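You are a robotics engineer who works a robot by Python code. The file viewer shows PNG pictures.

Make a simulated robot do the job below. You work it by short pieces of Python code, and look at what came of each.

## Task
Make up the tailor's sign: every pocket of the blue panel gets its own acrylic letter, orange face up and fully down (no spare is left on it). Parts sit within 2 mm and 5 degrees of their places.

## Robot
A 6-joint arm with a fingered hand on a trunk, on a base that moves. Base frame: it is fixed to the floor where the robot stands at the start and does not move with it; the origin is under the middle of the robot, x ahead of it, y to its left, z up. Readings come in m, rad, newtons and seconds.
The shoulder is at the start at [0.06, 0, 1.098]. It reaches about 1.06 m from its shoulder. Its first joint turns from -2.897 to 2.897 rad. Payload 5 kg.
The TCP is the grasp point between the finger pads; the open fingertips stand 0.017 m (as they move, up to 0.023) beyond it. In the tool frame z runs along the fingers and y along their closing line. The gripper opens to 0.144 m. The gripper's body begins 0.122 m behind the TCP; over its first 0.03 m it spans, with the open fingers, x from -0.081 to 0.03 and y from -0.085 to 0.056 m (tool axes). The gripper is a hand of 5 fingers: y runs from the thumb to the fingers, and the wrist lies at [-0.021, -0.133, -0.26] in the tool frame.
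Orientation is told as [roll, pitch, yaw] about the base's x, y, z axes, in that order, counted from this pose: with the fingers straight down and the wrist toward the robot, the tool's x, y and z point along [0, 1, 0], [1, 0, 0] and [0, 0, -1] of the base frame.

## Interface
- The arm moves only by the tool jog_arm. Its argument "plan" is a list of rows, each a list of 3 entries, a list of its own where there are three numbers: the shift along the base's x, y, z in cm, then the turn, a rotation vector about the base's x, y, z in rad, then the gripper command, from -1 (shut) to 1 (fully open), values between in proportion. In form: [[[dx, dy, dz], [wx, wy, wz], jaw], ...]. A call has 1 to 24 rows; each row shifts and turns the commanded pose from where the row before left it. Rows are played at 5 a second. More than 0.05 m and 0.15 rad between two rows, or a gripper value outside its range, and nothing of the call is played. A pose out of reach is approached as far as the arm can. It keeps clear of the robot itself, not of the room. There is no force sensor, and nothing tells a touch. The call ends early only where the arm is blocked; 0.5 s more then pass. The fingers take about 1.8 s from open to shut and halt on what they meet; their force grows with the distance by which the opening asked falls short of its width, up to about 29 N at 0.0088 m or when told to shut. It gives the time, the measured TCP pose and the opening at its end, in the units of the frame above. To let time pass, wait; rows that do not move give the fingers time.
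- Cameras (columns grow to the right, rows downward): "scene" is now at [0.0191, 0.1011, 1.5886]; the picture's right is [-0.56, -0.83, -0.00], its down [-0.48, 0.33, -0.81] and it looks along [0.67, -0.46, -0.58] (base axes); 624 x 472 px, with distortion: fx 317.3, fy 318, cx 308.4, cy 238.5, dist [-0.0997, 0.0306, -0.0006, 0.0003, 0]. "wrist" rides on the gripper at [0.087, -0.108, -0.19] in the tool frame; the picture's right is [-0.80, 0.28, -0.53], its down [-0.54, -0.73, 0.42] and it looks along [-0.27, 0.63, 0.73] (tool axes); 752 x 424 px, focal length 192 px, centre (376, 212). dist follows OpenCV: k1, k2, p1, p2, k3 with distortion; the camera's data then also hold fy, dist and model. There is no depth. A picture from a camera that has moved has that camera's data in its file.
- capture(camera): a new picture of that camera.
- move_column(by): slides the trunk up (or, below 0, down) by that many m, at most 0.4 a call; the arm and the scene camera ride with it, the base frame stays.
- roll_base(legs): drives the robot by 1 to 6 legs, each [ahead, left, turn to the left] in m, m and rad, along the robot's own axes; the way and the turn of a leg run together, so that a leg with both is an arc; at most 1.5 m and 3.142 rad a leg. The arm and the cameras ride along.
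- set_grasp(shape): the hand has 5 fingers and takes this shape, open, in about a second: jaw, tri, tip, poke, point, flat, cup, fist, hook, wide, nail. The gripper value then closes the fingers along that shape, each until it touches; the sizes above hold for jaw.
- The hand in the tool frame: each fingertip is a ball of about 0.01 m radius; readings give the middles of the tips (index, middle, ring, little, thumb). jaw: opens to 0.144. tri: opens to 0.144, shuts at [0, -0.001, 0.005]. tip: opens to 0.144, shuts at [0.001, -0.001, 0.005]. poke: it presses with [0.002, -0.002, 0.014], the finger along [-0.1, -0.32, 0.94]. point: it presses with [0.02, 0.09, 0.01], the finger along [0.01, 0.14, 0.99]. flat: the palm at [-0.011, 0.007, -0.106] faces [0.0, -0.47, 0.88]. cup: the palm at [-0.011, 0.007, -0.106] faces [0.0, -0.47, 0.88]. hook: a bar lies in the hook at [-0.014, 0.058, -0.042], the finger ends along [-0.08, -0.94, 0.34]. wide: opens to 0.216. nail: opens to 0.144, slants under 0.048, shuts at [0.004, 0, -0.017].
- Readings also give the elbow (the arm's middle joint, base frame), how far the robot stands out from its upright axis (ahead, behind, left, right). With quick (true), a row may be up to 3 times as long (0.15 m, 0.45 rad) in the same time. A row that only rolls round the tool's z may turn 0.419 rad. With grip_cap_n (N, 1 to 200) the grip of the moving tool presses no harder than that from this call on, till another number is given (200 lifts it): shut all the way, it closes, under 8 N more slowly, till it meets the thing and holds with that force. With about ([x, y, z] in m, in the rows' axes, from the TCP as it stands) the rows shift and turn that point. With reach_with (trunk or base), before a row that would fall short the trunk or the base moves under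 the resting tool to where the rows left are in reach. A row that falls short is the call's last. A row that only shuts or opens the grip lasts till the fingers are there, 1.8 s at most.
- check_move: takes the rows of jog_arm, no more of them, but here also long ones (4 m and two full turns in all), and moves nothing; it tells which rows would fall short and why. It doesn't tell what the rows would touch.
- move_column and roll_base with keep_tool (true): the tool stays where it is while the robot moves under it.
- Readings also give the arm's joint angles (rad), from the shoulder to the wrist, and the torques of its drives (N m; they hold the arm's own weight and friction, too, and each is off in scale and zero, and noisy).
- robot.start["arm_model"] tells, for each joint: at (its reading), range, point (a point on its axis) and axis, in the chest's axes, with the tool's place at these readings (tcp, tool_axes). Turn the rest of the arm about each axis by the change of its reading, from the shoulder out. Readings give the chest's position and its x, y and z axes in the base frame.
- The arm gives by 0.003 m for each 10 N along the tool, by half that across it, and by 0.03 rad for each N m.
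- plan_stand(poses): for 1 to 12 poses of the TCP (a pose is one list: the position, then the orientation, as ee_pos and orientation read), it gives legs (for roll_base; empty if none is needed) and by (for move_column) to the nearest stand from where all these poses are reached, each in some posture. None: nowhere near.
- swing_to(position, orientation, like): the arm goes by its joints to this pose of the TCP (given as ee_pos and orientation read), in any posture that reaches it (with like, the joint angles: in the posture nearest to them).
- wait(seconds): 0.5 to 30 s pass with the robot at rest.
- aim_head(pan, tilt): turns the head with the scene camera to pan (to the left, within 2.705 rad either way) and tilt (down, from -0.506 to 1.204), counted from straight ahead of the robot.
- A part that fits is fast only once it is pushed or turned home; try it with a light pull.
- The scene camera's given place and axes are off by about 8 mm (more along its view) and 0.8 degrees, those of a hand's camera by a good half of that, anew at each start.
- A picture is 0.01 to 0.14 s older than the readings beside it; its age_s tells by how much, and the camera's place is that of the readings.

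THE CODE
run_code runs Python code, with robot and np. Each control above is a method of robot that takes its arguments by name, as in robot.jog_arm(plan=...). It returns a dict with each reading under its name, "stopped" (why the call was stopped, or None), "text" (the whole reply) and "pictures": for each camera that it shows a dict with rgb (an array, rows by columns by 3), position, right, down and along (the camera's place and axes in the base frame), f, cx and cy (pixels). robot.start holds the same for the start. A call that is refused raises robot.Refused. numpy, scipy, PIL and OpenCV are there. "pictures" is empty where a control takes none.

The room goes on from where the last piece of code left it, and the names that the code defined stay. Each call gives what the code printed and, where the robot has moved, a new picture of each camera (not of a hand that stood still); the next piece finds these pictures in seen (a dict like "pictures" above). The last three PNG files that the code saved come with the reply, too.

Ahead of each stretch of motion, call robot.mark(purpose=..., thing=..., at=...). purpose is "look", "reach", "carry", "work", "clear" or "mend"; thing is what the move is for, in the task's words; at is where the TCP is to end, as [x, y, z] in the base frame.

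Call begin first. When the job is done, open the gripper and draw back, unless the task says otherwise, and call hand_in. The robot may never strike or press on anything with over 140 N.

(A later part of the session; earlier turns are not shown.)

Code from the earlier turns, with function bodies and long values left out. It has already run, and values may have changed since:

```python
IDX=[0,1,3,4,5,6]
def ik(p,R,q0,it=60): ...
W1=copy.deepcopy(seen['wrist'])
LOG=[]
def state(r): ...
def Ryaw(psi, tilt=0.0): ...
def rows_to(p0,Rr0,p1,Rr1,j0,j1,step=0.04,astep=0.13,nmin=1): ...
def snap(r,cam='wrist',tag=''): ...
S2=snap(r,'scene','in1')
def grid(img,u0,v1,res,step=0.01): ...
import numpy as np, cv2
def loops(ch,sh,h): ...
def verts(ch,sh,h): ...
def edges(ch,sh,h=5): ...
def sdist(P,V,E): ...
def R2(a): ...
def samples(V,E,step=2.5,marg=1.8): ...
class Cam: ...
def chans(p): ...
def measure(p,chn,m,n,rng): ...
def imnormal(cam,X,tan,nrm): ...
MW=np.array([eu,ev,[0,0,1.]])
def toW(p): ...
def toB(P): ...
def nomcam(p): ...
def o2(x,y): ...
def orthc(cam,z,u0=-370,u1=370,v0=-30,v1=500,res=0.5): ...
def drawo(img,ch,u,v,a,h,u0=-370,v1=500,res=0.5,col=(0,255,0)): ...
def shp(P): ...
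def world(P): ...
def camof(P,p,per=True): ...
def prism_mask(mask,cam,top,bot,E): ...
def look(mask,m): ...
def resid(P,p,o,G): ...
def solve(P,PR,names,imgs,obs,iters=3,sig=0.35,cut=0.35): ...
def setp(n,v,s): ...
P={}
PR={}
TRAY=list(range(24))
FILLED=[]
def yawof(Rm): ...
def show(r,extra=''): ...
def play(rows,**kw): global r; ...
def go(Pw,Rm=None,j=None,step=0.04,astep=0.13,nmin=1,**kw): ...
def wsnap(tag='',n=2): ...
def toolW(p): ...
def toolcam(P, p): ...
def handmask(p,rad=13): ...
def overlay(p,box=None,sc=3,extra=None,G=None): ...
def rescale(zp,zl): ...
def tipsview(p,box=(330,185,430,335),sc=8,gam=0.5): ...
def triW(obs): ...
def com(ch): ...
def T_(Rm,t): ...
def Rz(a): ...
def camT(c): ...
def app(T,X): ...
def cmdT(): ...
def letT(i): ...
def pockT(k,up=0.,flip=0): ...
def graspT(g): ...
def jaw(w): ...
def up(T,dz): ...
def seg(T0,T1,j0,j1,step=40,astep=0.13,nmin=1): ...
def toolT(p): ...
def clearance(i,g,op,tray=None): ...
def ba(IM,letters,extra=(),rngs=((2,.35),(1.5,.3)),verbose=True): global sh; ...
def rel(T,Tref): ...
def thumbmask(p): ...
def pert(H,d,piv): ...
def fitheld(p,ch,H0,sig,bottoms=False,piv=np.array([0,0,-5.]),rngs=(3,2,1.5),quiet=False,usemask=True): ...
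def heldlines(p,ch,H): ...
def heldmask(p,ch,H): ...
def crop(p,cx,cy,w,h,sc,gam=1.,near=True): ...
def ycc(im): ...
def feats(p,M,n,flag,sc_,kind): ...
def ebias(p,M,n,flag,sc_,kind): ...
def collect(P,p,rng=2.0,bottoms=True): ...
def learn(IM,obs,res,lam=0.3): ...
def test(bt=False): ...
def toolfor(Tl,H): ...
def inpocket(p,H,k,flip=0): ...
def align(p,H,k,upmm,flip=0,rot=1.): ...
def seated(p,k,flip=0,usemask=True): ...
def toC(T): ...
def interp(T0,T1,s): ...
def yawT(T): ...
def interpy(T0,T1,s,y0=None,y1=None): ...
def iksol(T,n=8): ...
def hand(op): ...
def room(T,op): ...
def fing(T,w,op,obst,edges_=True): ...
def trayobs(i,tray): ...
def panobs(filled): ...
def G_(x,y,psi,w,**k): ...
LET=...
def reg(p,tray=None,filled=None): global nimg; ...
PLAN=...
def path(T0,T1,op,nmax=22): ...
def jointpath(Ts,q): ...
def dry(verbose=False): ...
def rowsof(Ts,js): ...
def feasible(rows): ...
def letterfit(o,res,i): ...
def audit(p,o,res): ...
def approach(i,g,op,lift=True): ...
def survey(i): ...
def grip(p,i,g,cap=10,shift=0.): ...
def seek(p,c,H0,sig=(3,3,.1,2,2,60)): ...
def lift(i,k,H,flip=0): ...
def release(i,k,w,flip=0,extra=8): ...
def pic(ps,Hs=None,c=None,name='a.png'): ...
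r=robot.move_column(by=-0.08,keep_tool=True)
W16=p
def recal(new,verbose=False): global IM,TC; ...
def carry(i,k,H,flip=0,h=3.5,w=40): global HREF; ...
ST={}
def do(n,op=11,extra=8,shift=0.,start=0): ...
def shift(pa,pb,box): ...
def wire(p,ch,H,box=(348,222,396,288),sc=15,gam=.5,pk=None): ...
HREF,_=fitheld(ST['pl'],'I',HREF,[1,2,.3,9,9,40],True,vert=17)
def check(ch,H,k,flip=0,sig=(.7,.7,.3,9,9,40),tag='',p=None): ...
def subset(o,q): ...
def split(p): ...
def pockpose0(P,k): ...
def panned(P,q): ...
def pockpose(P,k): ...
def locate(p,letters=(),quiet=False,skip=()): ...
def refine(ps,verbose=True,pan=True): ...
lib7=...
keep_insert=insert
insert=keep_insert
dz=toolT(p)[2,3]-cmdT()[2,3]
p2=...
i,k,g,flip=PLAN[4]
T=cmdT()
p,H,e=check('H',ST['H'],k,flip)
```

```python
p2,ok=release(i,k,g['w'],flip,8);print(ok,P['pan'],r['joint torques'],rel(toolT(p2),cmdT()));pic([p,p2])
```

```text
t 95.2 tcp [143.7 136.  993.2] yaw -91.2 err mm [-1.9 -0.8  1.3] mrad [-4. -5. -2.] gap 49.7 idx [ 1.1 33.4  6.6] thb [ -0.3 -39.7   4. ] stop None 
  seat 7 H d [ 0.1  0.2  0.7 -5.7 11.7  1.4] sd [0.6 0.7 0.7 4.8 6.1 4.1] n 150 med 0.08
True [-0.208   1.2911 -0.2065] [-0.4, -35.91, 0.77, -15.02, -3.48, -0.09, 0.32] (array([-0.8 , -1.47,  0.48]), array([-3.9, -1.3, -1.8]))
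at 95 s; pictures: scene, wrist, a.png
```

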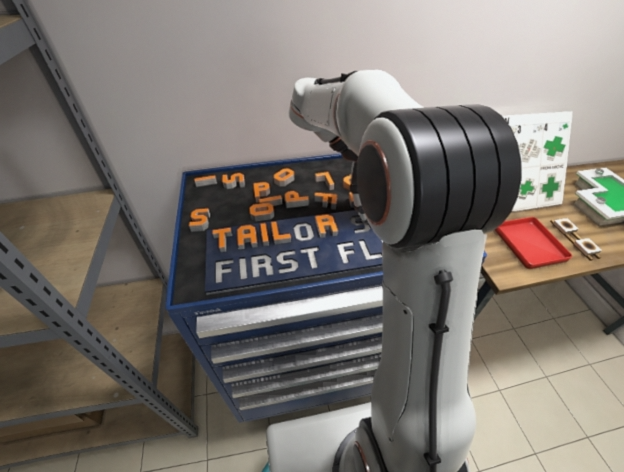

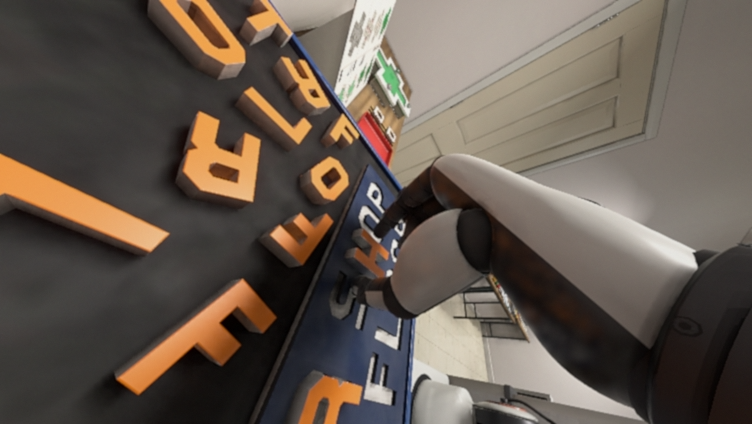

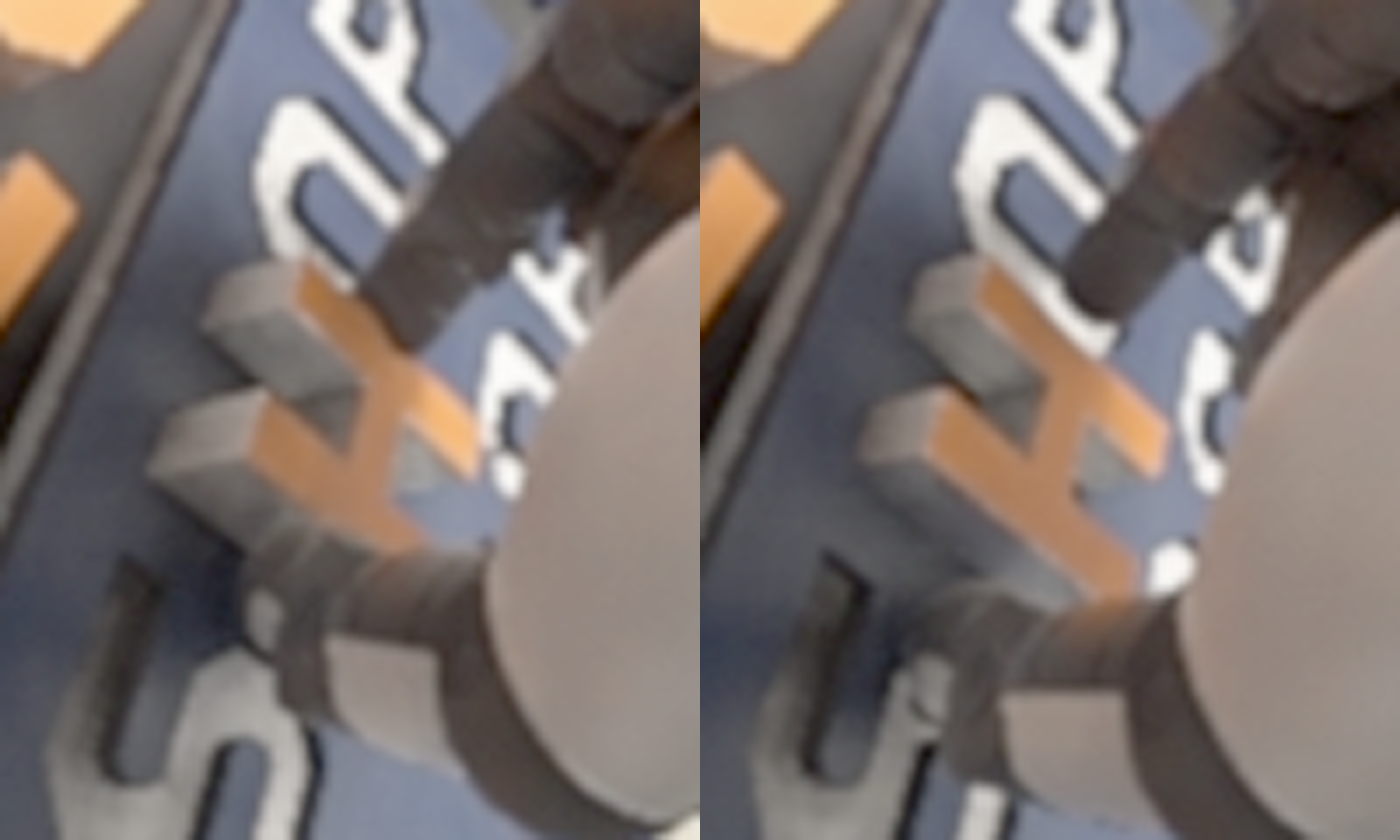

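```python
prev=None;DAT=[]
for q in LOG[14:]:
    if q['id'] not in P or 'pan' not in q and q['tag']=='xx': continue
    Tc=T_(MW@q['cmd'][1],toW(q['cmd'][0]));qa=np.array(q['rd']['joint angles'])
    qc,e1=ik(*toC(Tc),qa,100);qv,e2=ik(*toC(toolT(q)),qc,100)
    if prev is not None:
        dq=(qc-prev)[IDX]*1e3;er=(qv-qc)[IDX]*1e3;DAT.append((dq,er,q['tag'],qc))
        print('%-9s'%q['tag'],np.clip(dq,-99,99).round(0).astype(int),er.round(1))
    prev=qc
```

```text
hover4    [ 75  99 -99 -33 -99  99] [  1.2   2.5  -6.6   7.2   5.7 -16.6]
around4   [  1  19  43   3 -52  68] [  1.7  -1.3  -1.9   6.1  -3.9 -10.2]
grip4     [0 0 0 0 0 0] [  2.1  -1.2  -2.2   6.9  -3.4 -11.4]
lift4     [  0 -20 -53  -4  63 -81] [ 2.3 -1.4 -0.1  8.4 -6.  -8.9]
          [ 99 -60  99  99  99 -99] [-3.1 -5.2  4.4 -2.1 -5.7  5.2]
          [ 10   0   9  27 -19  28] [-2.2 -2.7  2.8 -5.3  3.6  2.6]
          [  0   3   7   6 -11  -1] [-2.6 -4.5  4.8 -4.4  2.2  2. ]
rel1      [0 0 0 0 0 0] [-2.6 -5.2  4.9 -4.7  2.   2. ]
hover8    [-99  99 -99  99 -99  99] [-0.6  3.5 -7.4 -6.4  6.1 -0.3]
around8   [ -1   5  58  36 -62 -18] [-2.5  0.8 -2.5 -3.2 -0.4  1.4]
grip8     [0 0 0 0 0 0] [-2.5  0.9 -1.9 -2.7 -0.9  1.3]
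lift8     [  0  -6 -72 -44  76  24] [-1.4 -1.3  1.2 -1.2 -1.8 -0.9]
          [-99 -99  99 -99  99  99] [-2.5 -1.5  0.9 -3.4  6.3 -5.1]
          [  3  -3   7  13 -19  23] [-0.  -0.1 -2.6 -1.2  6.9 -8.2]
          [ -1   2   9   8 -13  14] [-0.6 -1.6 -2.6  0.5  6.6 -9. ]
rel3      [0 0 0 0 0 0] [-0.4 -2.7 -1.1  1.3  5.8 -7.8]
hover2    [ 78  99 -99 -99 -99  99] [-1.2 -1.8  0.7 -2.5  5.3 -4.6]
around2   [  1  17  41  21 -52  69] [-1.1 -4.3  6.5  0.5 -4.6  1. ]
grip2     [0 0 0 0 0 0] [-0.8 -3.9  5.5  1.1 -4.   0.2]
lift2     [  0 -14 -61 -28  71 -86] [-0.7  2.9 -5.8 -3.7  8.8 -5.8]
          [ 99 -99  99  99  19 -99] [-5.3  1.2 -3.  -2.9 -0.5  8.2]
          [  8 -10  18  18 -24  16] [-6.1 -3.   0.9 -1.3 -6.9 13.2]
          [ -2  14 -17 -14  24 -23] [-5.9 -1.  -2.4 -5.4 -2.3  5.2]
          [ 0 -1  3  5 -5  7] [-7.  -1.9 -2.6 -4.5 -4.8  8.7]
          [  0   3   7   5 -10  -3] [-6.2 -4.1 -1.9 -4.2 -3.9  8.8]
rel0      [0 0 0 0 0 0] [-7.6 -3.6 -3.5 -5.3 -3.8 10.9]
hover11   [ 99  99 -99 -99  99 -99] [ 0.9  0.1  1.6  1.7  3.3 -1.3]
around11  [  0   7  57  34 -69  -6] [-1.7 -3.   3.1  1.  -3.5  5.6]
grip11    [0 0 0 0 0 0] [-2.3 -4.6  4.8  2.5 -6.1  6.3]
lift11    [  0  -3 -78 -46  91   3] [-2.3 -4.2  4.   2.8 -6.6  6.5]
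          [-99 -99  99 -99 -99  99] [-5.6 -0.5 -3.6 -6.2 10.3  1.2]
          [  9   1   6  15 -20 -11] [ -7.6   5.   -9.3 -14.8  19.3   8.2]
          [-1 -1  2 -1  0  2] [ -7.6   2.4  -8.7 -16.   21.    8.4]
          [ -1   5   8  -5 -14  15] [ -8.6  -1.9  -8.6 -16.1  24.8   7.2]
          [ 0  4 -4  0  0 -1] [ -8.6  -3.5  -6.1 -16.3  23.8   8.4]
          [ 1  3 -5  2  2 -3] [ -8.5  -1.   -6.8 -17.2  22.9   9.7]
          [ -3 -11  10  -3   3   3] [ -7.9   3.7  -9.1 -17.4  19.3  11.2]
          [ 1  4  1 -1 -5  4] [ -6.7   2.1  -8.2 -13.6  20.8   6. ]
rel2      [0 0 0 0 0 0] [ -6.3   1.5  -7.7 -12.6  20.9   4.6]
hover5    [ 99  99 -99  99 -99 -99] [ -2.5   1.4  -6.2 -22.3  13.5  18.1]
around5   [ -1  22  40  20 -72  17] [ -1.5   2.7  -6.8 -12.   10.4   4.4]
grip5     [0 0 0 0 0 0] [ -1.4   1.8  -6.6 -11.4  10.8   3.8]
lift5     [  0 -23 -52 -23  88 -23] [-1.3  3.5 -9.5 -9.3 12.3  0.8]
          [-99 -49  99 -99  99  99] [-3.6 -3.2  6.1 -4.9  5.7  3.2]
          [ 1  7 -6  0 -2  0] [-1.6 -1.2  2.4 -5.2  7.  -1.3]
          [-1 -1  2  1 -1  2] [-1.4 -1.1  0.6 -5.5  7.1 -2. ]
          [ 1  7 -7 -4 14  2] [-2.8 -1.1  2.4 -3.7  6.8  0.2]
          [ 1  0 -1  0 -1 -1] [-2.9 -1.9  2.1 -4.5  8.2 -1.6]
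          [  0   4   7   6 -12  13] [-2.3 -1.  -3.7 -7.  12.4 -7.5]
          [-1 -4  4  0  1  0] [-1.9 -1.  -2.5 -4.2 10.4 -5.6]
rel7      [0 0 0 0 0 0] [-1.8 -0.7  0.9 -3.7  7.5 -3.4]
at 95 s; pictures: none, as the robot has not moved
```

```python
def insert(i,k,p,H,e,flip=0,tol=0.3):
    c=LET[i][0];Rp=R2(pockpose(P,k)[2]+flip)
    for it in range(6):
        big=np.abs(e[1][:2]).max()>14 or abs(e[1][2])>6
        if np.abs(e[0][:2]).max()<0.6 and abs(e[1][2])<9 and np.abs(e[1][:2]).max()<22 and (it>0 or (np.abs(e[0][:2]).max()<tol and e[0][2]<4)): break
        T=align(p,H,k,2.0 if it==0 else max(1.0,min(e[0][2]-.6,2.0)),flip,rot=1. if big else 0.)
        if it>0: T[:2,3]+=0.2*(Rp@e[0][:2])
        play(rowsof([T],[-1]));p,H,e=check(c,H,k,flip)
    else: return p,H,e,False
    h=min(1.0,e[0][2]);T1=align(p,H,k,h,flip,rot=0.);T1[:2,3]+=0.35*(Rp@e[0][:2]);T2=up(T1,-(h+3.6));Hpre=H
    play(rowsof([T1,T2],[-1]*2));p,H,e=check(c,H,k,flip);tot=np.zeros(2)
    good=lambda e: e[0][2]<-2.1 and np.abs(e[0][:2]).max()<1.3 and np.abs(e[1][:2]).max()<30
    for it in range(3):
        if good(e): break
        e2=inpocket(p,Hpre,k,flip)[0];print('  on the edge? rigid err',e2.round(2))
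        d=-(Rp@e2[:2]);n=np.linalg.norm(d)
        if n>1.8 or np.abs(e[1][:2]).max()>40: break
        d=d*(1+0.15/max(n,.15));tot+=d
        if np.abs(tot).max()>2.0: break
        T=cmdT();T[:2,3]+=d;T[2,3]+=0.5 if it==0 else -0.3
        play(rowsof([interp(cmdT(),T,.5),T],[-1]*2));p,H,e=check(c,H,k,flip)
    return p,H,e,good(e)
def settle():
    p2=ST['pr'];k=ST['k']
    if k in FILLED and 24+k not in p2['tray']: p2['tray'].append(24+k);p2['filled'].append(k)
    p2['mask']=np.maximum(thumbmask(p2),handmask(p2,12));refine([ST['pc'],p2] if np.abs(ST['pc']['pan']-p2['pan']).max()<0.2 else [p2])
lib7=lib7.replace("def carry(i,k,H,flip=0,h=3.5,w=40)","def carry(i,k,H,flip=0,h=5.5,w=40)");keep_insert=insert;exec(lib7);insert=keep_insert
ST['pr']=p2;settle()
if do(5,op=9,shift=1.0): settle()
```

```text
pan [-0.14  1.35 -0.26] {'T0': [-0.5, -0.3, 0.2], 'A1': [0.7, -0.1, 0.1], 'I2': [0.4, -0.5, 0.5], 'L3': [-0.3, -0.1, 0.3], 'R5': [-0.8, 0.2, -0.1], 'H7': [0.5, -0.1, 0.2]} [0.07, 0.07]
== O 3 -> 4
t 97.7 tcp [ -55.   355.4 1009.8] yaw -53.8 err mm [-0.8 -0.1  0.2] mrad [-2.  1. -2.] gap 62.5 idx [ 0.6 42.5  5.3] thb [ -0.3 -43.9   3.4] stop None 
  letter O 3 [-53.8 355.6 -53.6] moved [0.05 0.29 0.05] n 74 med 0.06 | all n 655 med 0.06 | tool-cmd [-1.35 -1.2   0.34] [-2.9 -0.2 -3.1]
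t 98.6 tcp [-53.8 356.9 981.4] yaw -53.7 err mm [-1.5 -0.4 -0.1] mrad [-1. -0. -1.] gap 62.5 idx [ 0.6 42.5  5.3] thb [ -0.3 -43.9   3.4] stop None 
  around: letter shift [-0.1 -0.  -2.1] n 126 med 0.07 tips [[-0.7, 43.7, -4.9], [0.1, -42.7, -5.6]]
t 99.9 tcp [-53.9 356.9 981.4] yaw -53.7 err mm [-1.6 -0.4 -0.1] mrad [-1. -0. -1.] gap 47.9 idx [ 0.2 34.8  6.5] thb [ -0.1 -36.9   3.9] stop None 
  gripped: moved [-0.02  1.09 -0.  ] [ 0.  -0.1 -5.6] free [ 0.1  0.  -0.1 -0.5 -2.5 -0.6] n 151 med 0.06 tips [[-0.6, 34.9, -6.3], [0.1, -36.9, -5.8]]
t 101.0 tcp [ -52.5  356.  1015.8] yaw -53.7 err mm [-0.3 -1.3  0.3] mrad [-1. -0. -1.] gap 48.0 idx [ 0.2 34.8  6.5] thb [ -0.1 -36.9   3.9] stop None 
  lifted: in hand [-0.1 -0.5  0.3  9.6  8.8  2.4] sd [0.2 0.3 0.4 7.2 5.2 5.9] n 139 med 0.07
t 103.1 tcp [-43.9 136.6 999.6] yaw -0.5 err mm [-0.8 -0.3 -0.2] mrad [-5.  2. -0.] gap 48.1 idx [ 0.2 34.8  6.5] thb [ -1.  -36.5   4.7] stop None 
  pocket err [-0.13 -0.35  4.88] [-8.1 -7.5  9.4] | in hand [ 0.3  0.2  0.1 -6.2 -7.1  8.7] n 111 6 med 0.06 | tool-cmd [-0.4  -0.21 -0.18] [-1.9 -0.4  0.1] tq -20.21
t 103.9 tcp [-42.2 137.6 998.3] yaw -1.1 err mm [0.6 0.5 1.4] mrad [ 0.  0. -2.] gap 48.1 idx [ 0.2 34.8  6.5] thb [ -1.  -36.5   4.7] stop None 
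  pocket err [0.29 0.25 2.97] [1.3 0.  7.7] | in hand [ 0.5  0.2  0.1 -6.4 -7.  16.9] n 111 6 med 0.04 | tool-cmd [-0.31 -0.02  0.72] [-0.4 -0.4 -0.3] tq -20.34
t 104.5 tcp [-43.8 137.2 992.2] yaw -1.1 err mm [-0.7  0.2  1.8] mrad [-1.  0. -1.] gap 48.4 idx [ 0.2 34.8  6.5] thb [ -1.  -36.5   4.7] stop None 
  pocket err [ 0.28  0.02 -2.8 ] [ 0.4 -3.3 13.1] | in hand [ 0.5  0.5  0.1 -6.2 -9.9 21.6] n 110 6 med 0.05 | tool-cmd [-0.26 -0.27  1.51] [-1.5 -0.8  0.5] tq -18.12
t 106.0 tcp [-42.6 137.  991.1] yaw -1.1 err mm [0.5 0.1 0.7] mrad [-1.  0. -1.] gap 66.5 idx [-0.1 42.9  5.7] thb [ -0.2 -48.6   3.6] stop None 
  seat 4 O d [-0.   0.4  0.3 -0.7  1.9  2.4] sd [0.3 0.4 0.7 6.8 7.6 6. ] n 132 med 0.05
seated
  pan [-0.1   1.31 -0.23] {'T0': [-0.5, -0.3, 0.2], 'A1': [0.8, -0.1, 0.1], 'I2': [0.5, -0.7, 0.4], 'L3': [-0.3, -0.1, 0.4], 'O4': [0.0, 0.5, 0.1], 'R5': [-0.8, 0.2, -0.1], 'H7': [0.6, -0.6, 0.2]} [0.05, 0.05]
at 106 s; pictures: scene, wrist, a.png
```

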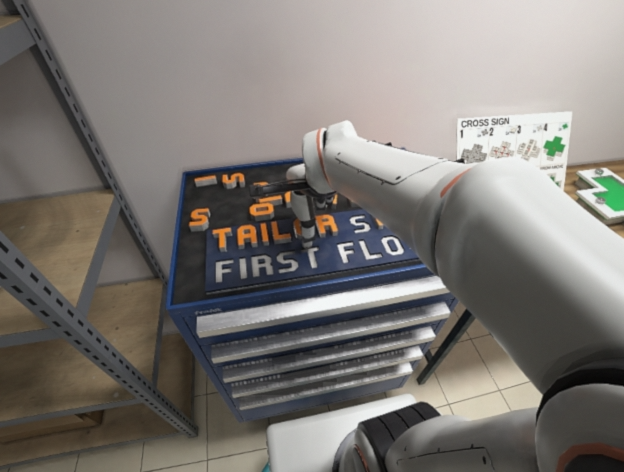

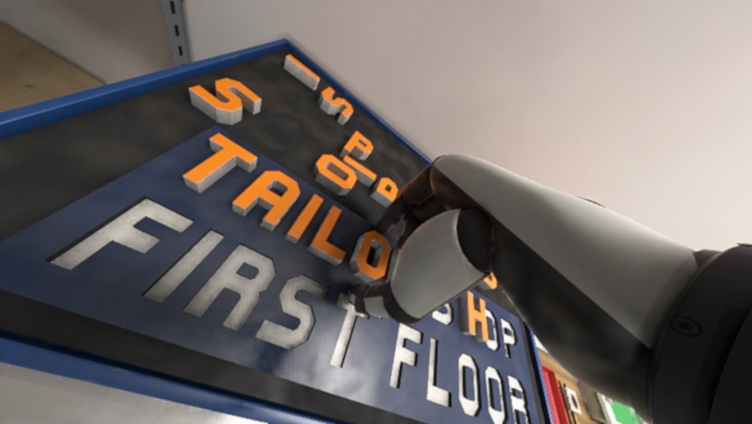

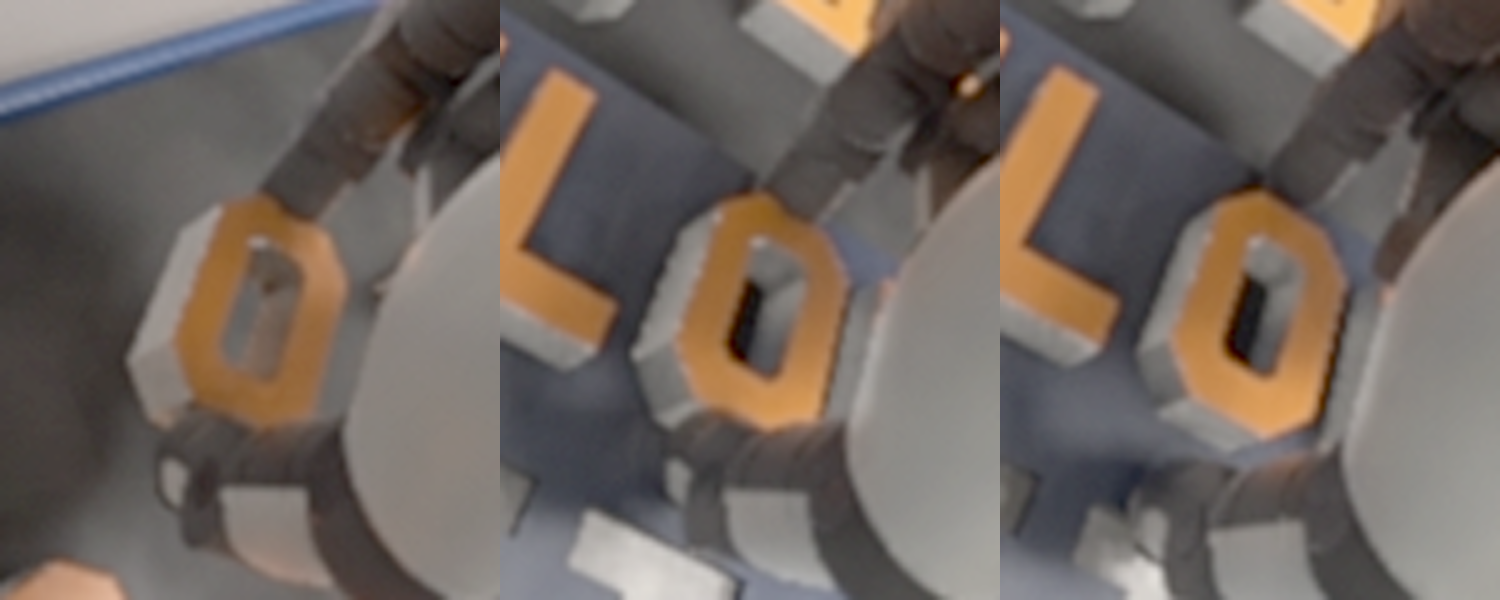

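```python
for pl_ in PLAN[6:]: pl_[2]['d']=5.1
if do(6): settle()
```

```text
== P 19 -> 9
t 107.5 tcp [ -48.1  257.3 1009.1] yaw -1.5 err mm [-1.1 -0.3 -0.9] mrad [-18.  -1.   3.] gap 51.3 idx [ 1.1 33.2  4.2] thb [ -0.9 -33.5   3.9] stop None 
  letter P 19 [-37.9 257.7  88.7] moved [-0.17  0.16  0.41] n 33 med 0.02 | all n 1134 med 0.06 | tool-cmd [-0.98 -0.08 -0.98] [-17.9  -1.7   4.2]
t 108.5 tcp [-47.2 257.9 982.4] yaw -1.6 err mm [-0.9  0.2 -0.1] mrad [-1. -2. -6.] gap 48.7 idx [ 0.7 35.6  6.2] thb [  0.7 -37.1   3.8] stop None 
  around: letter shift [-0.1  0.  -4.9] n 69 med 0.03 tips [[35.7, 9.7, -4.5], [-37.1, 9.7, -4.7]]
t 110.0 tcp [-47.1 257.9 982.9] yaw -1.6 err mm [-0.8  0.2  0.4] mrad [-1. -2. -6.] gap 30.5 idx [ 0.2 24.9  6.6] thb [  0.3 -30.2   4.9] stop None 
  gripped: moved [-1.28 -0.03 -0.  ] [-0.1 -0.1 23.2] free [ 0.1 -0.  -0.  -4.2 -4.8 -1. ] n 78 med 0.05 tips [[26.3, 8.7, -4.9], [-28.8, 9.9, -4.9]]
t 111.0 tcp [ -46.6  257.1 1017.1] yaw -1.6 err mm [-0.2 -0.7  0.6] mrad [-1.  0. -6.] gap 30.5 idx [-0.1 25.2  5.9] thb [  0.3 -30.2   4.9] stop None 
  lifted: in hand [ -0.5  -0.3   0.1   4.8 -12.9 -13.3] sd [ 0.3  0.2  0.5  7.4 10.   7.5] n 80 med 0.09
t 114.1 tcp [ 251.8  142.3 1001.8] yaw -91.2 err mm [-0.5 -0.   0.2] mrad [-5. -0. -1.] gap 30.5 idx [-0.1 25.2  5.9] thb [  0.3 -30.2   4.9] stop None 
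  pocket err [-1.14 -1.07  4.73] [-6.   2.  -4.2] | in hand [-0.1  0.1 -0.1 -0.1  0.6 -3.3] n 70 6 med 0.06 | tool-cmd [-1.02 -0.74 -0.27] [-5.9  1.5 -0.9] tq -31.23
t 114.6 tcp [252.  142.6 998.9] yaw -91.2 err mm [-1.4 -0.8  0. ] mrad [-5. -0. -1.] gap 30.5 idx [-0.1 25.2  5.9] thb [  0.3 -30.2   4.9] stop None 
  pocket err [ 0.42 -0.19  2.3 ] [-10.7   0.7  -4.7] | in hand [-0.1  0.1 -0.  -3.3 -1.1 -3.8] n 70 6 med 0.05 | tool-cmd [-0.7  -0.87 -0.01] [-7.5  1.9 -0.9] tq -32.22
t 115.4 tcp [252.3 143.1 993.9] yaw -91.2 err mm [-0.9 -0.4  0.9] mrad [-5. -0. -1.] gap 30.5 idx [-0.1 25.2  5.9] thb [  0.3 -30.2   4.9] stop None 
  pocket err [ 0.26  0.32 -3.45] [-10.3   1.7  -6.2] | in hand [-0.1  0.1 -0.  -2.4  0.  -5.7] n 70 6 med 0.05 | tool-cmd [-0.53 -0.51  0.16] [-7.9  1.8 -0.7] tq -32.94
t 117.1 tcp [252.2 143.1 994.3] yaw -91.2 err mm [-0.9 -0.5  1.3] mrad [-5. -0. -1.] gap 47.8 idx [-0.1 33.9  4.6] thb [  0. -34.   5.] stop None 
  seat 9 P d [ 0.4  0.1 -0.3  2.3  2.6  0.3] sd [ 0.5  0.4  0.9 10.  10.7  5.8] n 81 med 0.04
seated
  pan [-0.2   1.5  -0.23] {'T0': [-0.5, -0.3, 0.2], 'A1': [0.8, -0.1, 0.1], 'I2': [0.5, -0.7, 0.4], 'L3': [-0.3, -0.1, 0.4], 'O4': [0.0, 0.5, 0.1], 'R5': [-0.8, 0.2, -0.1], 'H7': [0.6, -0.7, 0.1], 'P9': [0.2, 0.2, 0.0]} [0.09, 0.08]
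at 117 s; pictures: scene, wrist, a.png
```

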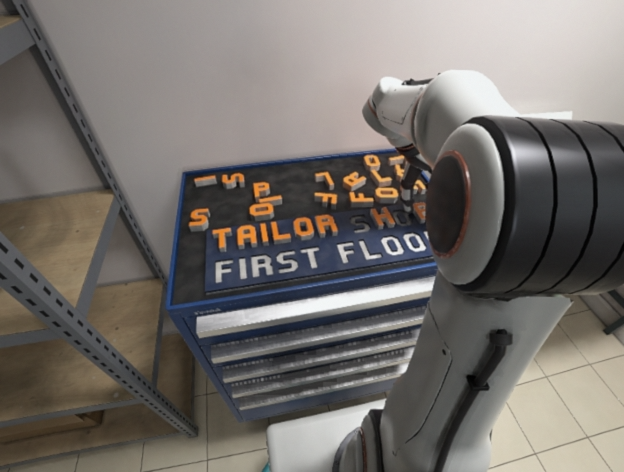

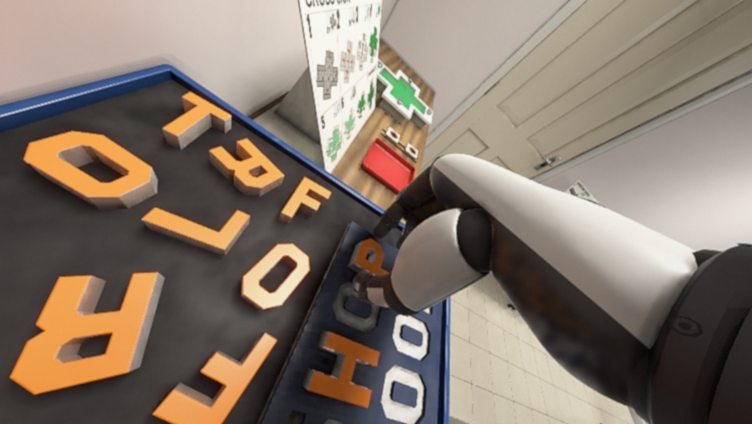

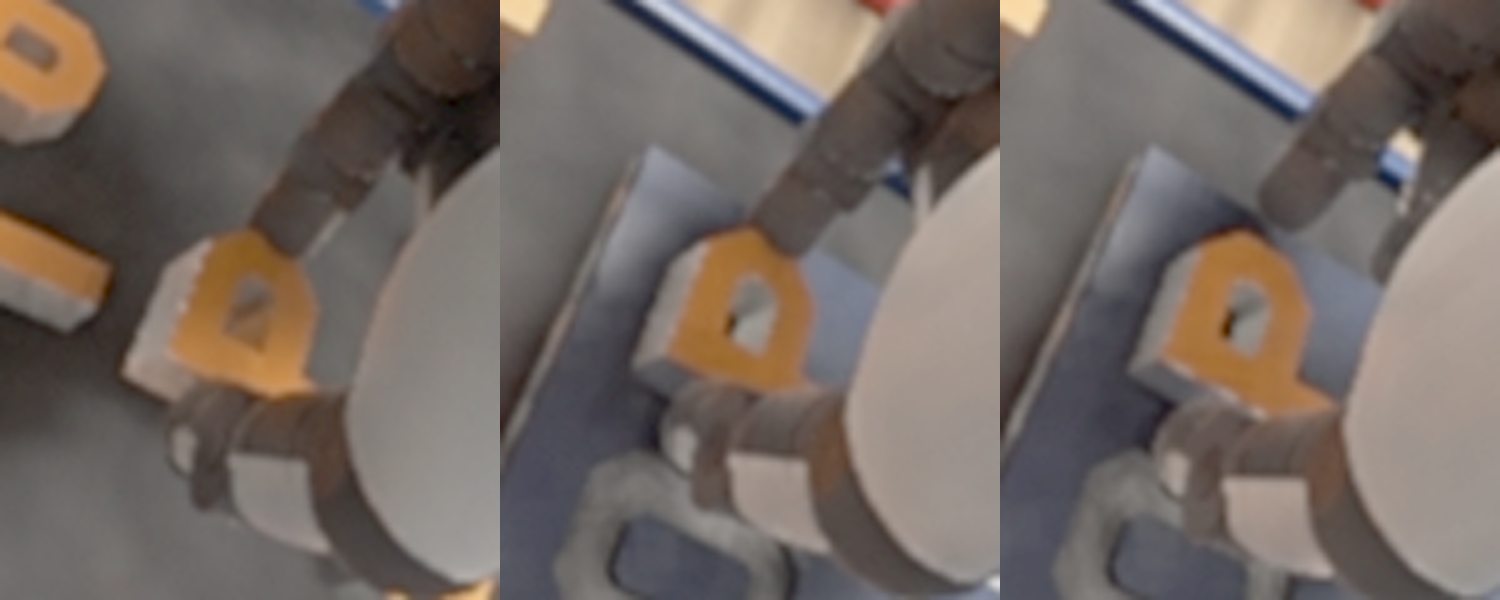

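```python
def retray(ps):
    ls=[j for j in TRAY if all(j in q['tray'] for q in ps)];old={j:P['L%d'%j].copy() for j in ls}
    for j in ls: PR['L%d'%j]=(old[j],np.array([.25,.25,.5]))
    for _ in range(2):
        obs=[collect(P,q,1.8,False) for q in ps];solve(P,PR,['L%d'%j for j in ls]+[q['id'] for q in ps],ps,obs,2,cut=.25)
    print({j:(P['L%d'%j]-old[j]).round(1).tolist() for j in ls if np.abs(P['L%d'%j]-old[j]).max()>.15})
retray([ST['pc'],ST['pr']])
if do(7): settle()
```

```text
{6: [0.0, 0.0, 0.2], 7: [0.2, 0.1, 0.2], 21: [0.0, 0.0, 0.2]}
== O 22 -> 8
t 118.7 tcp [ 192.4  224.5 1012.2] yaw -102.5 err mm [-0.3  0.4  2.2] mrad [-2. -4. -3.] gap 66.2 idx [-0.8 43.9  4.6] thb [  0.7 -44.5   4.5] stop None 
  letter O 22 [192.9 223.8  77.5] moved [ 0.07 -0.01 -0.2 ] n 62 med 0.03 | all n 724 med 0.07 | tool-cmd [-0.49 -0.57  0.53] [-2.7 -2.7 -1.1]
t 119.6 tcp [193.3 224.3 981.4] yaw -102.8 err mm [ 0.1 -0.3 -0.4] mrad [-1. -3. -6.] gap 66.2 idx [-0.8 43.9  4.6] thb [  0.7 -44.5   4.5] stop None 
  around: letter shift [0.  0.  3.9] n 126 med 0.05 tips [[-1.7, -43.7, -4.1], [0.5, 44.6, -6.9]]
t 120.7 tcp [193.3 224.6 981.4] yaw -102.8 err mm [ 0.1  0.  -0.4] mrad [-1. -3. -6.] gap 52.8 idx [ 0.4 37.5  6. ] thb [  0.2 -35.9   3.6] stop None 
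  gripped: moved [ 0.31 -0.42 -0.02] [ 0.2 -0.3  2. ] free [-0.1 -0.  -0.1  3.  -1.9 -3.7] n 131 med 0.05 tips [[-0.4, -36.8, -5.4], [-0.1, 36.6, -5.5]]
t 122.0 tcp [ 193.9  224.2 1015.9] yaw -102.8 err mm [ 0.6 -0.4  0.1] mrad [ 1. -3. -6.] gap 51.4 idx [ 0.1 36.   4.3] thb [  0.2 -35.9   3.6] stop None 
  lifted: in hand [ -0.4  -0.    0.    2.5 -18.   -0.3] sd [0.2 0.3 0.4 7.7 5.2 6.4] n 141 med 0.08
t 125.8 tcp [ 196.9  131.9 1001.1] yaw -1.5 err mm [-0.4 -0.7  0.9] mrad [ 2.  2. -8.] gap 51.4 idx [ 0.1 36.   4.3] thb [  0.2 -35.9   3.6] stop None 
  pocket err [1.18 1.82 6.07] [ 1.2 11.7 -8.3] | in hand [ 0.   0.4  0.   2.9 10.6 -2.5] n 110 6 med 0.05 | tool-cmd [-1.28 -1.31  1.01] [ 1.7 -1.1 -6. ] tq -25.63
t 126.5 tcp [197.4 135.4 998.2] yaw -0.9 err mm [-1.4  1.   2.1] mrad [ 1. -5. -7.] gap 51.4 idx [ 0.1 36.   4.3] thb [  0.2 -35.9   3.6] stop None 
  pocket err [-0.16 -1.06  2.44] [-2.4  3.4  0.2] | in hand [ 0.1  0.4  0.1 -0.3 11.3 -3.6] n 110 6 med 0.05 | tool-cmd [-1.1  -0.33  1.47] [ 0.8 -3.8 -4.8] tq -26.05
t 127.1 tcp [198.5 134.8 996.1] yaw -0.9 err mm [-0.1  1.2  0.6] mrad [ 1. -5. -7.] gap 51.4 idx [ 0.1 36.   4.3] thb [  0.2 -35.9   3.6] stop None 
  pocket err [ 0.03 -0.17  1.3 ] [-2.6  5.2  1.9] | in hand [ 0.1  0.4  0.   0.2 13.1 -1.1] n 110 6 med 0.05 | tool-cmd [-1.22 -0.32  0.93] [ 1.5 -3.9 -5.5] tq -26.58
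t 127.9 tcp [198.4 134.4 993. ] yaw -1.0 err mm [-0.2  0.9  2.4] mrad [ 1. -3. -8.] gap 51.4 idx [ 0.1 36.   4.3] thb [  0.2 -35.9   3.6] stop None 
  pocket err [ 0.1   0.04 -2.38] [-2.9  6.6  0.6] | in hand [ 0.1  0.4  0.1 -1.  14.7 -2.1] n 110 6 med 0.06 | tool-cmd [-1.33 -0.42  2.12] [ 0.6 -3.6 -5.9] tq -23.76
t 129.4 tcp [198.5 132.8 992. ] yaw -0.9 err mm [-0.1 -0.6  1.4] mrad [ 1. -3. -7.] gap 66.3 idx [ 0.4 41.6  5.4] thb [  0.1 -46.9   3.4] stop None 
  seat 8 O d [ 0.3 -0.4  0.3  1.2  1.2  2.2] sd [0.3 0.4 0.7 6.6 7.4 6. ] n 132 med 0.04
seated
  pan [-0.22  1.18 -0.25] {'T0': [-0.5, -0.3, 0.2], 'A1': [0.8, -0.1, 0.0], 'I2': [0.5, -0.6, 0.3], 'L3': [-0.3, -0.1, 0.3], 'O4': [0.1, 0.5, 0.0], 'R5': [-0.6, 0.1, 0.0], 'H7': [0.7, -0.7, 0.1], 'O8': [-0.2, 0.5, 0.1], 'P9': [0.2, 0.2, 0.0]} [0.05, 0.05]
at 129 s; pictures: scene, wrist, a.png
```

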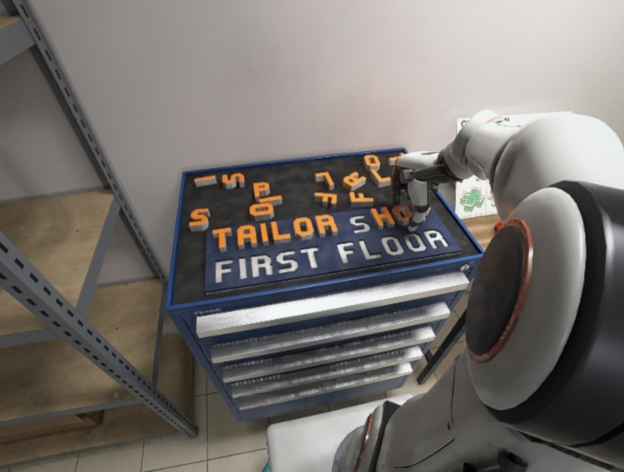

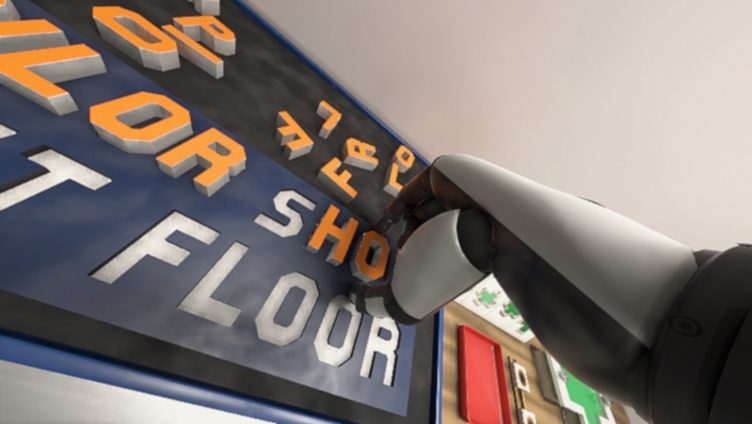

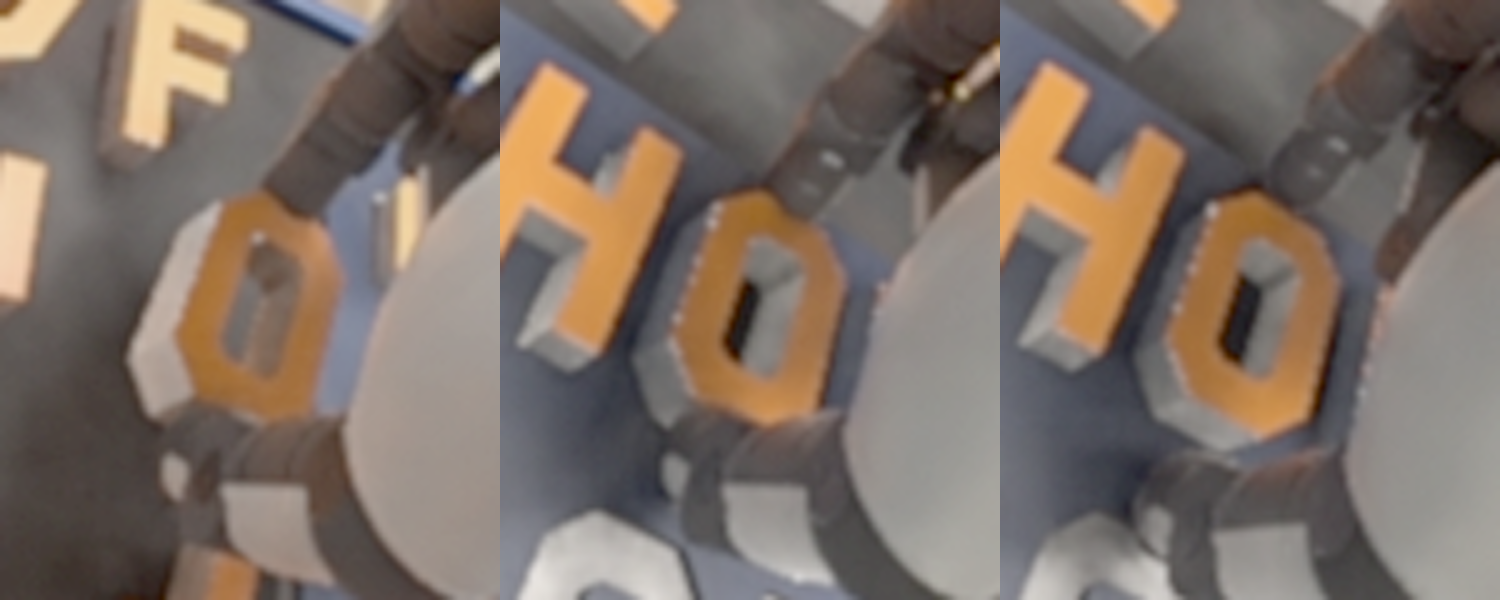

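```python
if do(8,op=9,shift=-1.0): settle()
```

```text
== S 1 -> 6
t 133.1 tcp [-193.5  367.8 1010.3] yaw 87.5 err mm [-1.5  0.7  0.5] mrad [-3. -1. -4.] gap 65.3 idx [-0.9 42.9  6.2] thb [ -0.1 -43.8   4.3] stop None 
  letter S 1 [-192.1  368.5   87.9] moved [ 0.02 -0.14  0.17] n 48 med 0.05 | all n 544 med 0.04 | tool-cmd [-0.76  1.29  0.49] [-0.6 -2.1 -2.4]
t 134.1 tcp [-190.   366.3  980.4] yaw 87.5 err mm [ 0.4  0.4 -1.1] mrad [-4. -1. -7.] gap 65.3 idx [-0.9 42.9  6.2] thb [ -0.1 -43.8   4.3] stop None 
  around: letter shift [0.1 0.1 2.9] n 85 med 0.05 tips [[1.1, 40.8, -5.7], [-0.9, -45.9, -6.5]]
t 135.6 tcp [-190.   366.3  980.8] yaw 87.5 err mm [ 0.4  0.4 -0.7] mrad [-3. -1. -7.] gap 52.8 idx [-0.1 36.   4.9] thb [  0.4 -35.9   3.4] stop None 
  gripped: moved [ 0.15 -1.5  -0.  ] [0.2 0.2 0.3] free [ 0.1 -0.  -0.   0.2 -0.4  0.3] n 106 med 0.07 tips [[-0.2, 35.4, -4.2], [-1.8, -36.4, -4.9]]
t 137.1 tcp [-191.5  366.1 1016.4] yaw 87.5 err mm [-1.1  0.2  0.9] mrad [-3. -1. -7.] gap 52.8 idx [-0.1 36.   4.9] thb [  0.4 -35.9   3.4] stop None 
  lifted: in hand [ 0.  -0.1  0.2  2.  22.3  4.5] sd [0.3 0.3 0.4 4.9 5.6 3.8] n 135 med 0.08
t 140.9 tcp [  87.6  135.3 1000.5] yaw -1.5 err mm [-1.5  1.   0.3] mrad [-1. -3.  0.] gap 52.9 idx [-0.1 36.   4.9] thb [  0.4 -35.9   3.4] stop None 
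  pocket err [-1.29  0.27  5.68] [ -0.2 -16.1  -5.8] | in hand [ -0.1  -0.    0.    2.2 -10.5  -3.5] n 106 16 med 0.05 | tool-cmd [-1.5   0.42  0.65] [-2.4 -5.6 -1.6] tq -19.73
t 141.6 tcp [ 88.9 135.7 996.8] yaw -1.2 err mm [-1.7  1.7  0.3] mrad [3. 2. 0.] gap 52.9 idx [-0.1 36.   4.9] thb [  0.4 -35.9   3.4] stop None 
  pocket err [-0.19  0.01  2.09] [3.8 5.9 1.6] | in hand [ -0.   -0.    0.    3.2 -10.2  -2.9] n 113 17 med 0.05 | tool-cmd [-1.54  0.36  0.78] [ 0.4 -0.  -0.4] tq -20.44
t 142.4 tcp [ 88.3 134.  992.6] yaw -1.4 err mm [-2.4  0.   1.7] mrad [ 3. -0. -3.] gap 52.9 idx [-0.1 36.   4.9] thb [  0.4 -35.9   3.4] stop None 
  pocket err [-0.33  0.24 -2.43] [ 0.1  3.2 -0.5] | in hand [  0.    0.1   0.1  -0.6 -12.4  -5.3] n 114 17 med 0.04 | tool-cmd [-1.84  0.59  1.89] [ 0.5 -0.5  0.2] tq -19.75
t 143.9 tcp [ 88.  134.3 993. ] yaw -1.4 err mm [-2.7  0.3  2.1] mrad [ 1.  2. -3.] gap 64.2 idx [ 0.1 42.4  6.1] thb [  0.  -45.2   4.6] stop None 
  seat 6 S d [-0.3  0.4  0.3  0.5 -1.9  0.4] sd [0.5 0.4 0.5 4.5 5.8 4.7] n 128 med 0.06
seated
  pan [-0.33  1.11 -0.26] {'T0': [-0.5, -0.3, 0.2], 'A1': [0.8, 0.0, -0.1], 'I2': [0.5, -0.6, 0.3], 'L3': [-0.3, -0.1, 0.3], 'O4': [0.1, 0.6, 0.0], 'R5': [-0.6, 0.2, 0.0], 'S6': [-0.1, 0.5, 0.1], 'H7': [0.7, -0.7, 0.1], 'O8': [-0.2, 0.5, 0.1], 'P9': [0.2, 0.1, 0.0]} [0.05, 0.05]
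at 144 s; pictures: scene, wrist, a.png
```

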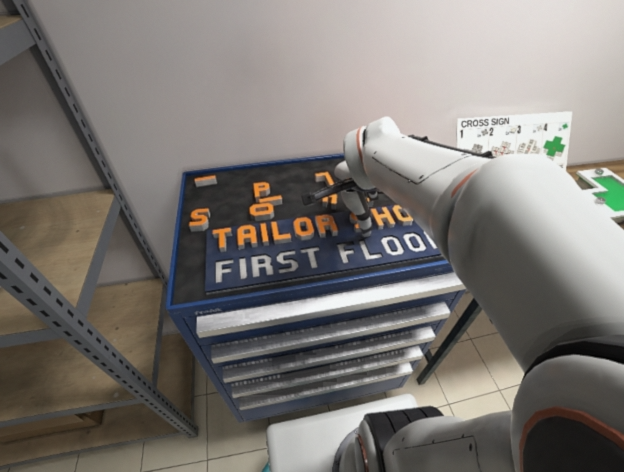

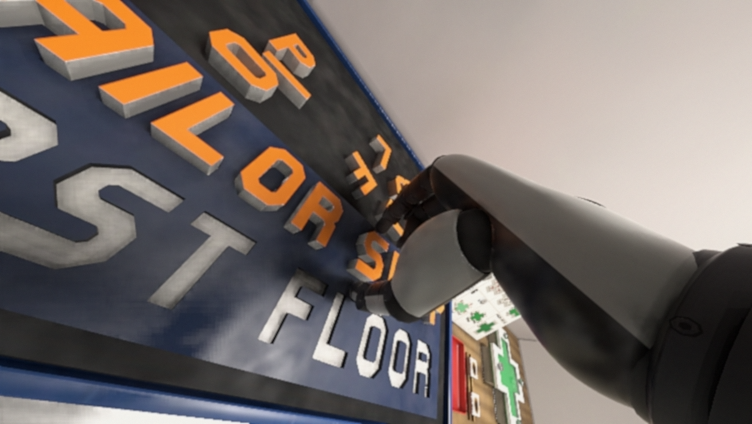

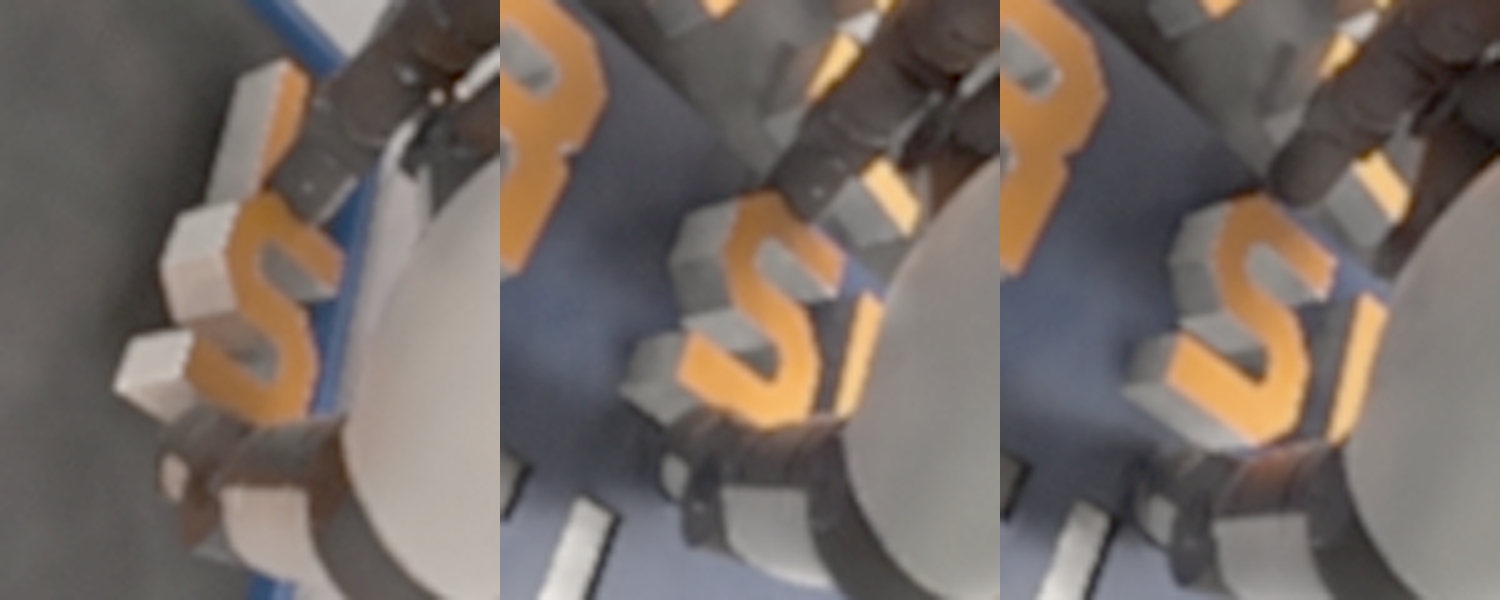

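```python
print(triW([(S2,(449.3,143.2)),(W16,(427.5,49))]), triW([(S2,(449.3,143.2)),(ST['pr'],(0,0))])*0)
W1['cam']='wrist';W1['id']='w1';print(triW([(S2,(449.3,143.2)),(W1,(280+598/4,130+52/4))]))
i,k,g,flip=PLAN[9];Tg=letT(i)@graspT(g);print(app(Tg,hand(50)[:,:3])[-5:].round(0))
```

```text
[ 440.813   379.8379 1126.4639] [ 0. -0.  0.]
[ 474.6334  418.5758 1076.6055]
[[ 324.  272. 1017.]
 [ 323.  258. 1055.]
 [ 351.  153. 1145.]
 [ 404.  232. 1235.]
 [ 336.  267. 1170.]]
at 144 s; pictures: none, as the robot has not moved
```

```python
if do(9,op=10): settle()
```

```text
== R 15 -> 19
t 147.7 tcp [ 274.5  305.2 1007.5] yaw 73.5 err mm [-2.2  0.2 -2.4] mrad [-0.  0.  2.] gap 49.6 idx [-0.2 34.9  5.9] thb [  0.3 -37.6   4.2] stop None 
  off the model: [(27, 37, 0.32)]
  letter R 15 [277.5 308.  163.8] moved [0.17 0.39 0.39] n 37 med 0.05 | all n 1441 med 0.09 | tool-cmd [-2.18  0.14 -0.7 ] [ 1.9 -2.6  1.3]
t 148.5 tcp [276.7 307.  981.5] yaw 73.5 err mm [-2.   1.8 -0.7] mrad [-0.  0. -5.] gap 49.6 idx [-0.2 34.9  5.9] thb [  0.3 -37.6   4.2] stop None 
  around: letter shift [-0.   0.2 -4.8] n 57 med 0.03 tips [[36.1, 0.4, -4.4], [-36.4, 1.4, -5.5]]
t 149.6 tcp [276.8 307.  981.9] yaw 73.5 err mm [-1.9  1.8 -0.3] mrad [-0.  0. -5.] gap 35.8 idx [ 0.8 26.5  4.7] thb [ -0.3 -28.6   3.6] stop None 
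  gripped: moved [1.24 0.29 0.01] [-0.4 -0.4 21.7] free [-0.  -0.1  0.  -4.8 -1.7 -0.7] n 96 med 0.05 tips [[26.5, 0.8, -3.4], [-28.6, 1.2, -3.9]]
t 150.7 tcp [ 277.4  307.  1016.6] yaw 73.5 err mm [-1.2  1.8  0.4] mrad [ 2. -0. -5.] gap 36.0 idx [ 0.1 26.   4.6] thb [ -0.3 -28.6   3.6] stop None 
  lifted: in hand [0.1 0.1 0.5 3.8 3.6 5.4] sd [0.3 0.3 0.4 5.8 7.4 4.8] n 109 med 0.09
t 156.3 tcp [ 245.7   56.8 1002.1] yaw -92.5 err mm [-0.1  2.1  1.2] mrad [-1.  0. -2.] gap 36.1 idx [ 0.1 26.   4.6] thb [ -0.3 -28.6   3.6] stop None 
  pocket err [-2.07  0.25  6.13] [ -4.8  -0.7 -15.9] | in hand [ -0.2   0.3  -0.   -0.1  -2.1 -12.2] n 108 10 med 0.07 | tool-cmd [-1.33  0.54  1.15] [-4.7  1.4 -1.4] tq -27.92
t 157.0 tcp [246.8  55.8 997.2] yaw -91.6 err mm [-1.1  1.5  0.4] mrad [-4.  1. -2.] gap 36.1 idx [ 0.1 26.   4.6] thb [ -0.3 -28.6   3.6] stop None 
  pocket err [ 0.22 -0.94  1.18] [-4.6  0.7 -1.4] | in hand [ -0.2   0.3  -0.   -0.7  -0.5 -12.3] n 105 7 med 0.04 | tool-cmd [-0.99 -0.26  0.31] [-8.7  0.6 -2. ] tq -28.22
t 157.3 tcp [247.2  55.2 997.2] yaw -91.6 err mm [-0.4  0.1  0.6] mrad [-4. -1. -2.] gap 36.1 idx [ 0.1 26.   4.6] thb [ -0.3 -28.6   3.6] stop None 
  pocket err [-0.76 -0.12  1.74] [-2.6  0.2  2.6] | in hand [-0.2  0.3 -0.   0.3 -0.3 -9.1] n 104 7 med 0.06 | tool-cmd [-1.74 -0.27  1.06] [-7.8 -0.2 -0.9] tq -27.35
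t 157.8 tcp [247.5  55.  997.6] yaw -91.6 err mm [-0.8 -0.2  1.6] mrad [-4. -1. -2.] gap 36.1 idx [ 0.1 26.   4.6] thb [ -0.3 -28.6   3.6] stop None 
  pocket err [0.19 0.28 0.94] [-2.7  0.2  2.5] | in hand [-0.2  0.4 -0.   0.9 -0.5 -8.6] n 104 7 med 0.06 | tool-cmd [-1.36  0.06  0.85] [-8.4  0.1 -1.3] tq -27.71
t 158.5 tcp [246.1  55.2 992.6] yaw -91.6 err mm [-2.   0.2  1.1] mrad [-4. -1. -2.] gap 36.1 idx [ 0.1 26.   4.6] thb [  0.8 -28.2   3.4] stop None 
  pocket err [ 0.27  0.06 -3.4 ] [-6.8 -2.5  7. ] | in hand [-0.   0.3 -0.  -3.1 -3.3 -5.2] n 101 7 med 0.05 | tool-cmd [-1.34  0.12  1.05] [-8.5  0.1 -0.2] tq -27.87
t 160.0 tcp [246.1  55.1 992.5] yaw -91.6 err mm [-2.   0.1  1. ] mrad [-4. -1. -2.] gap 49.2 idx [ 0.1 34.3  6.2] thb [  0.6 -35.3   3.9] stop None 
  seat 19 R d [-0.1  0.1 -0.4 -2.3  2.3 12.8] sd [0.5 0.5 0.7 5.3 7.7 3.7] n 121 med 0.05
seated
  pan [-0.15  1.4  -0.15] {'T0': [-0.5, -0.3, 0.2], 'A1': [0.8, 0.0, -0.1], 'I2': [0.5, -0.6, 0.3], 'L3': [-0.3, -0.1, 0.3], 'O4': [0.1, 0.6, 0.0], 'R5': [-0.6, 0.2, 0.0], 'S6': [-0.1, 0.5, -0.0], 'H7': [0.7, -0.7, 0.0], 'O8': [-0.1, 0.6, 0.2], 'P9': [0.3, 0.1, -0.0], 'R19': [-0.3, 0.3, 0.6]} [0.07]
at 160 s; pictures: scene, wrist, a.png
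```

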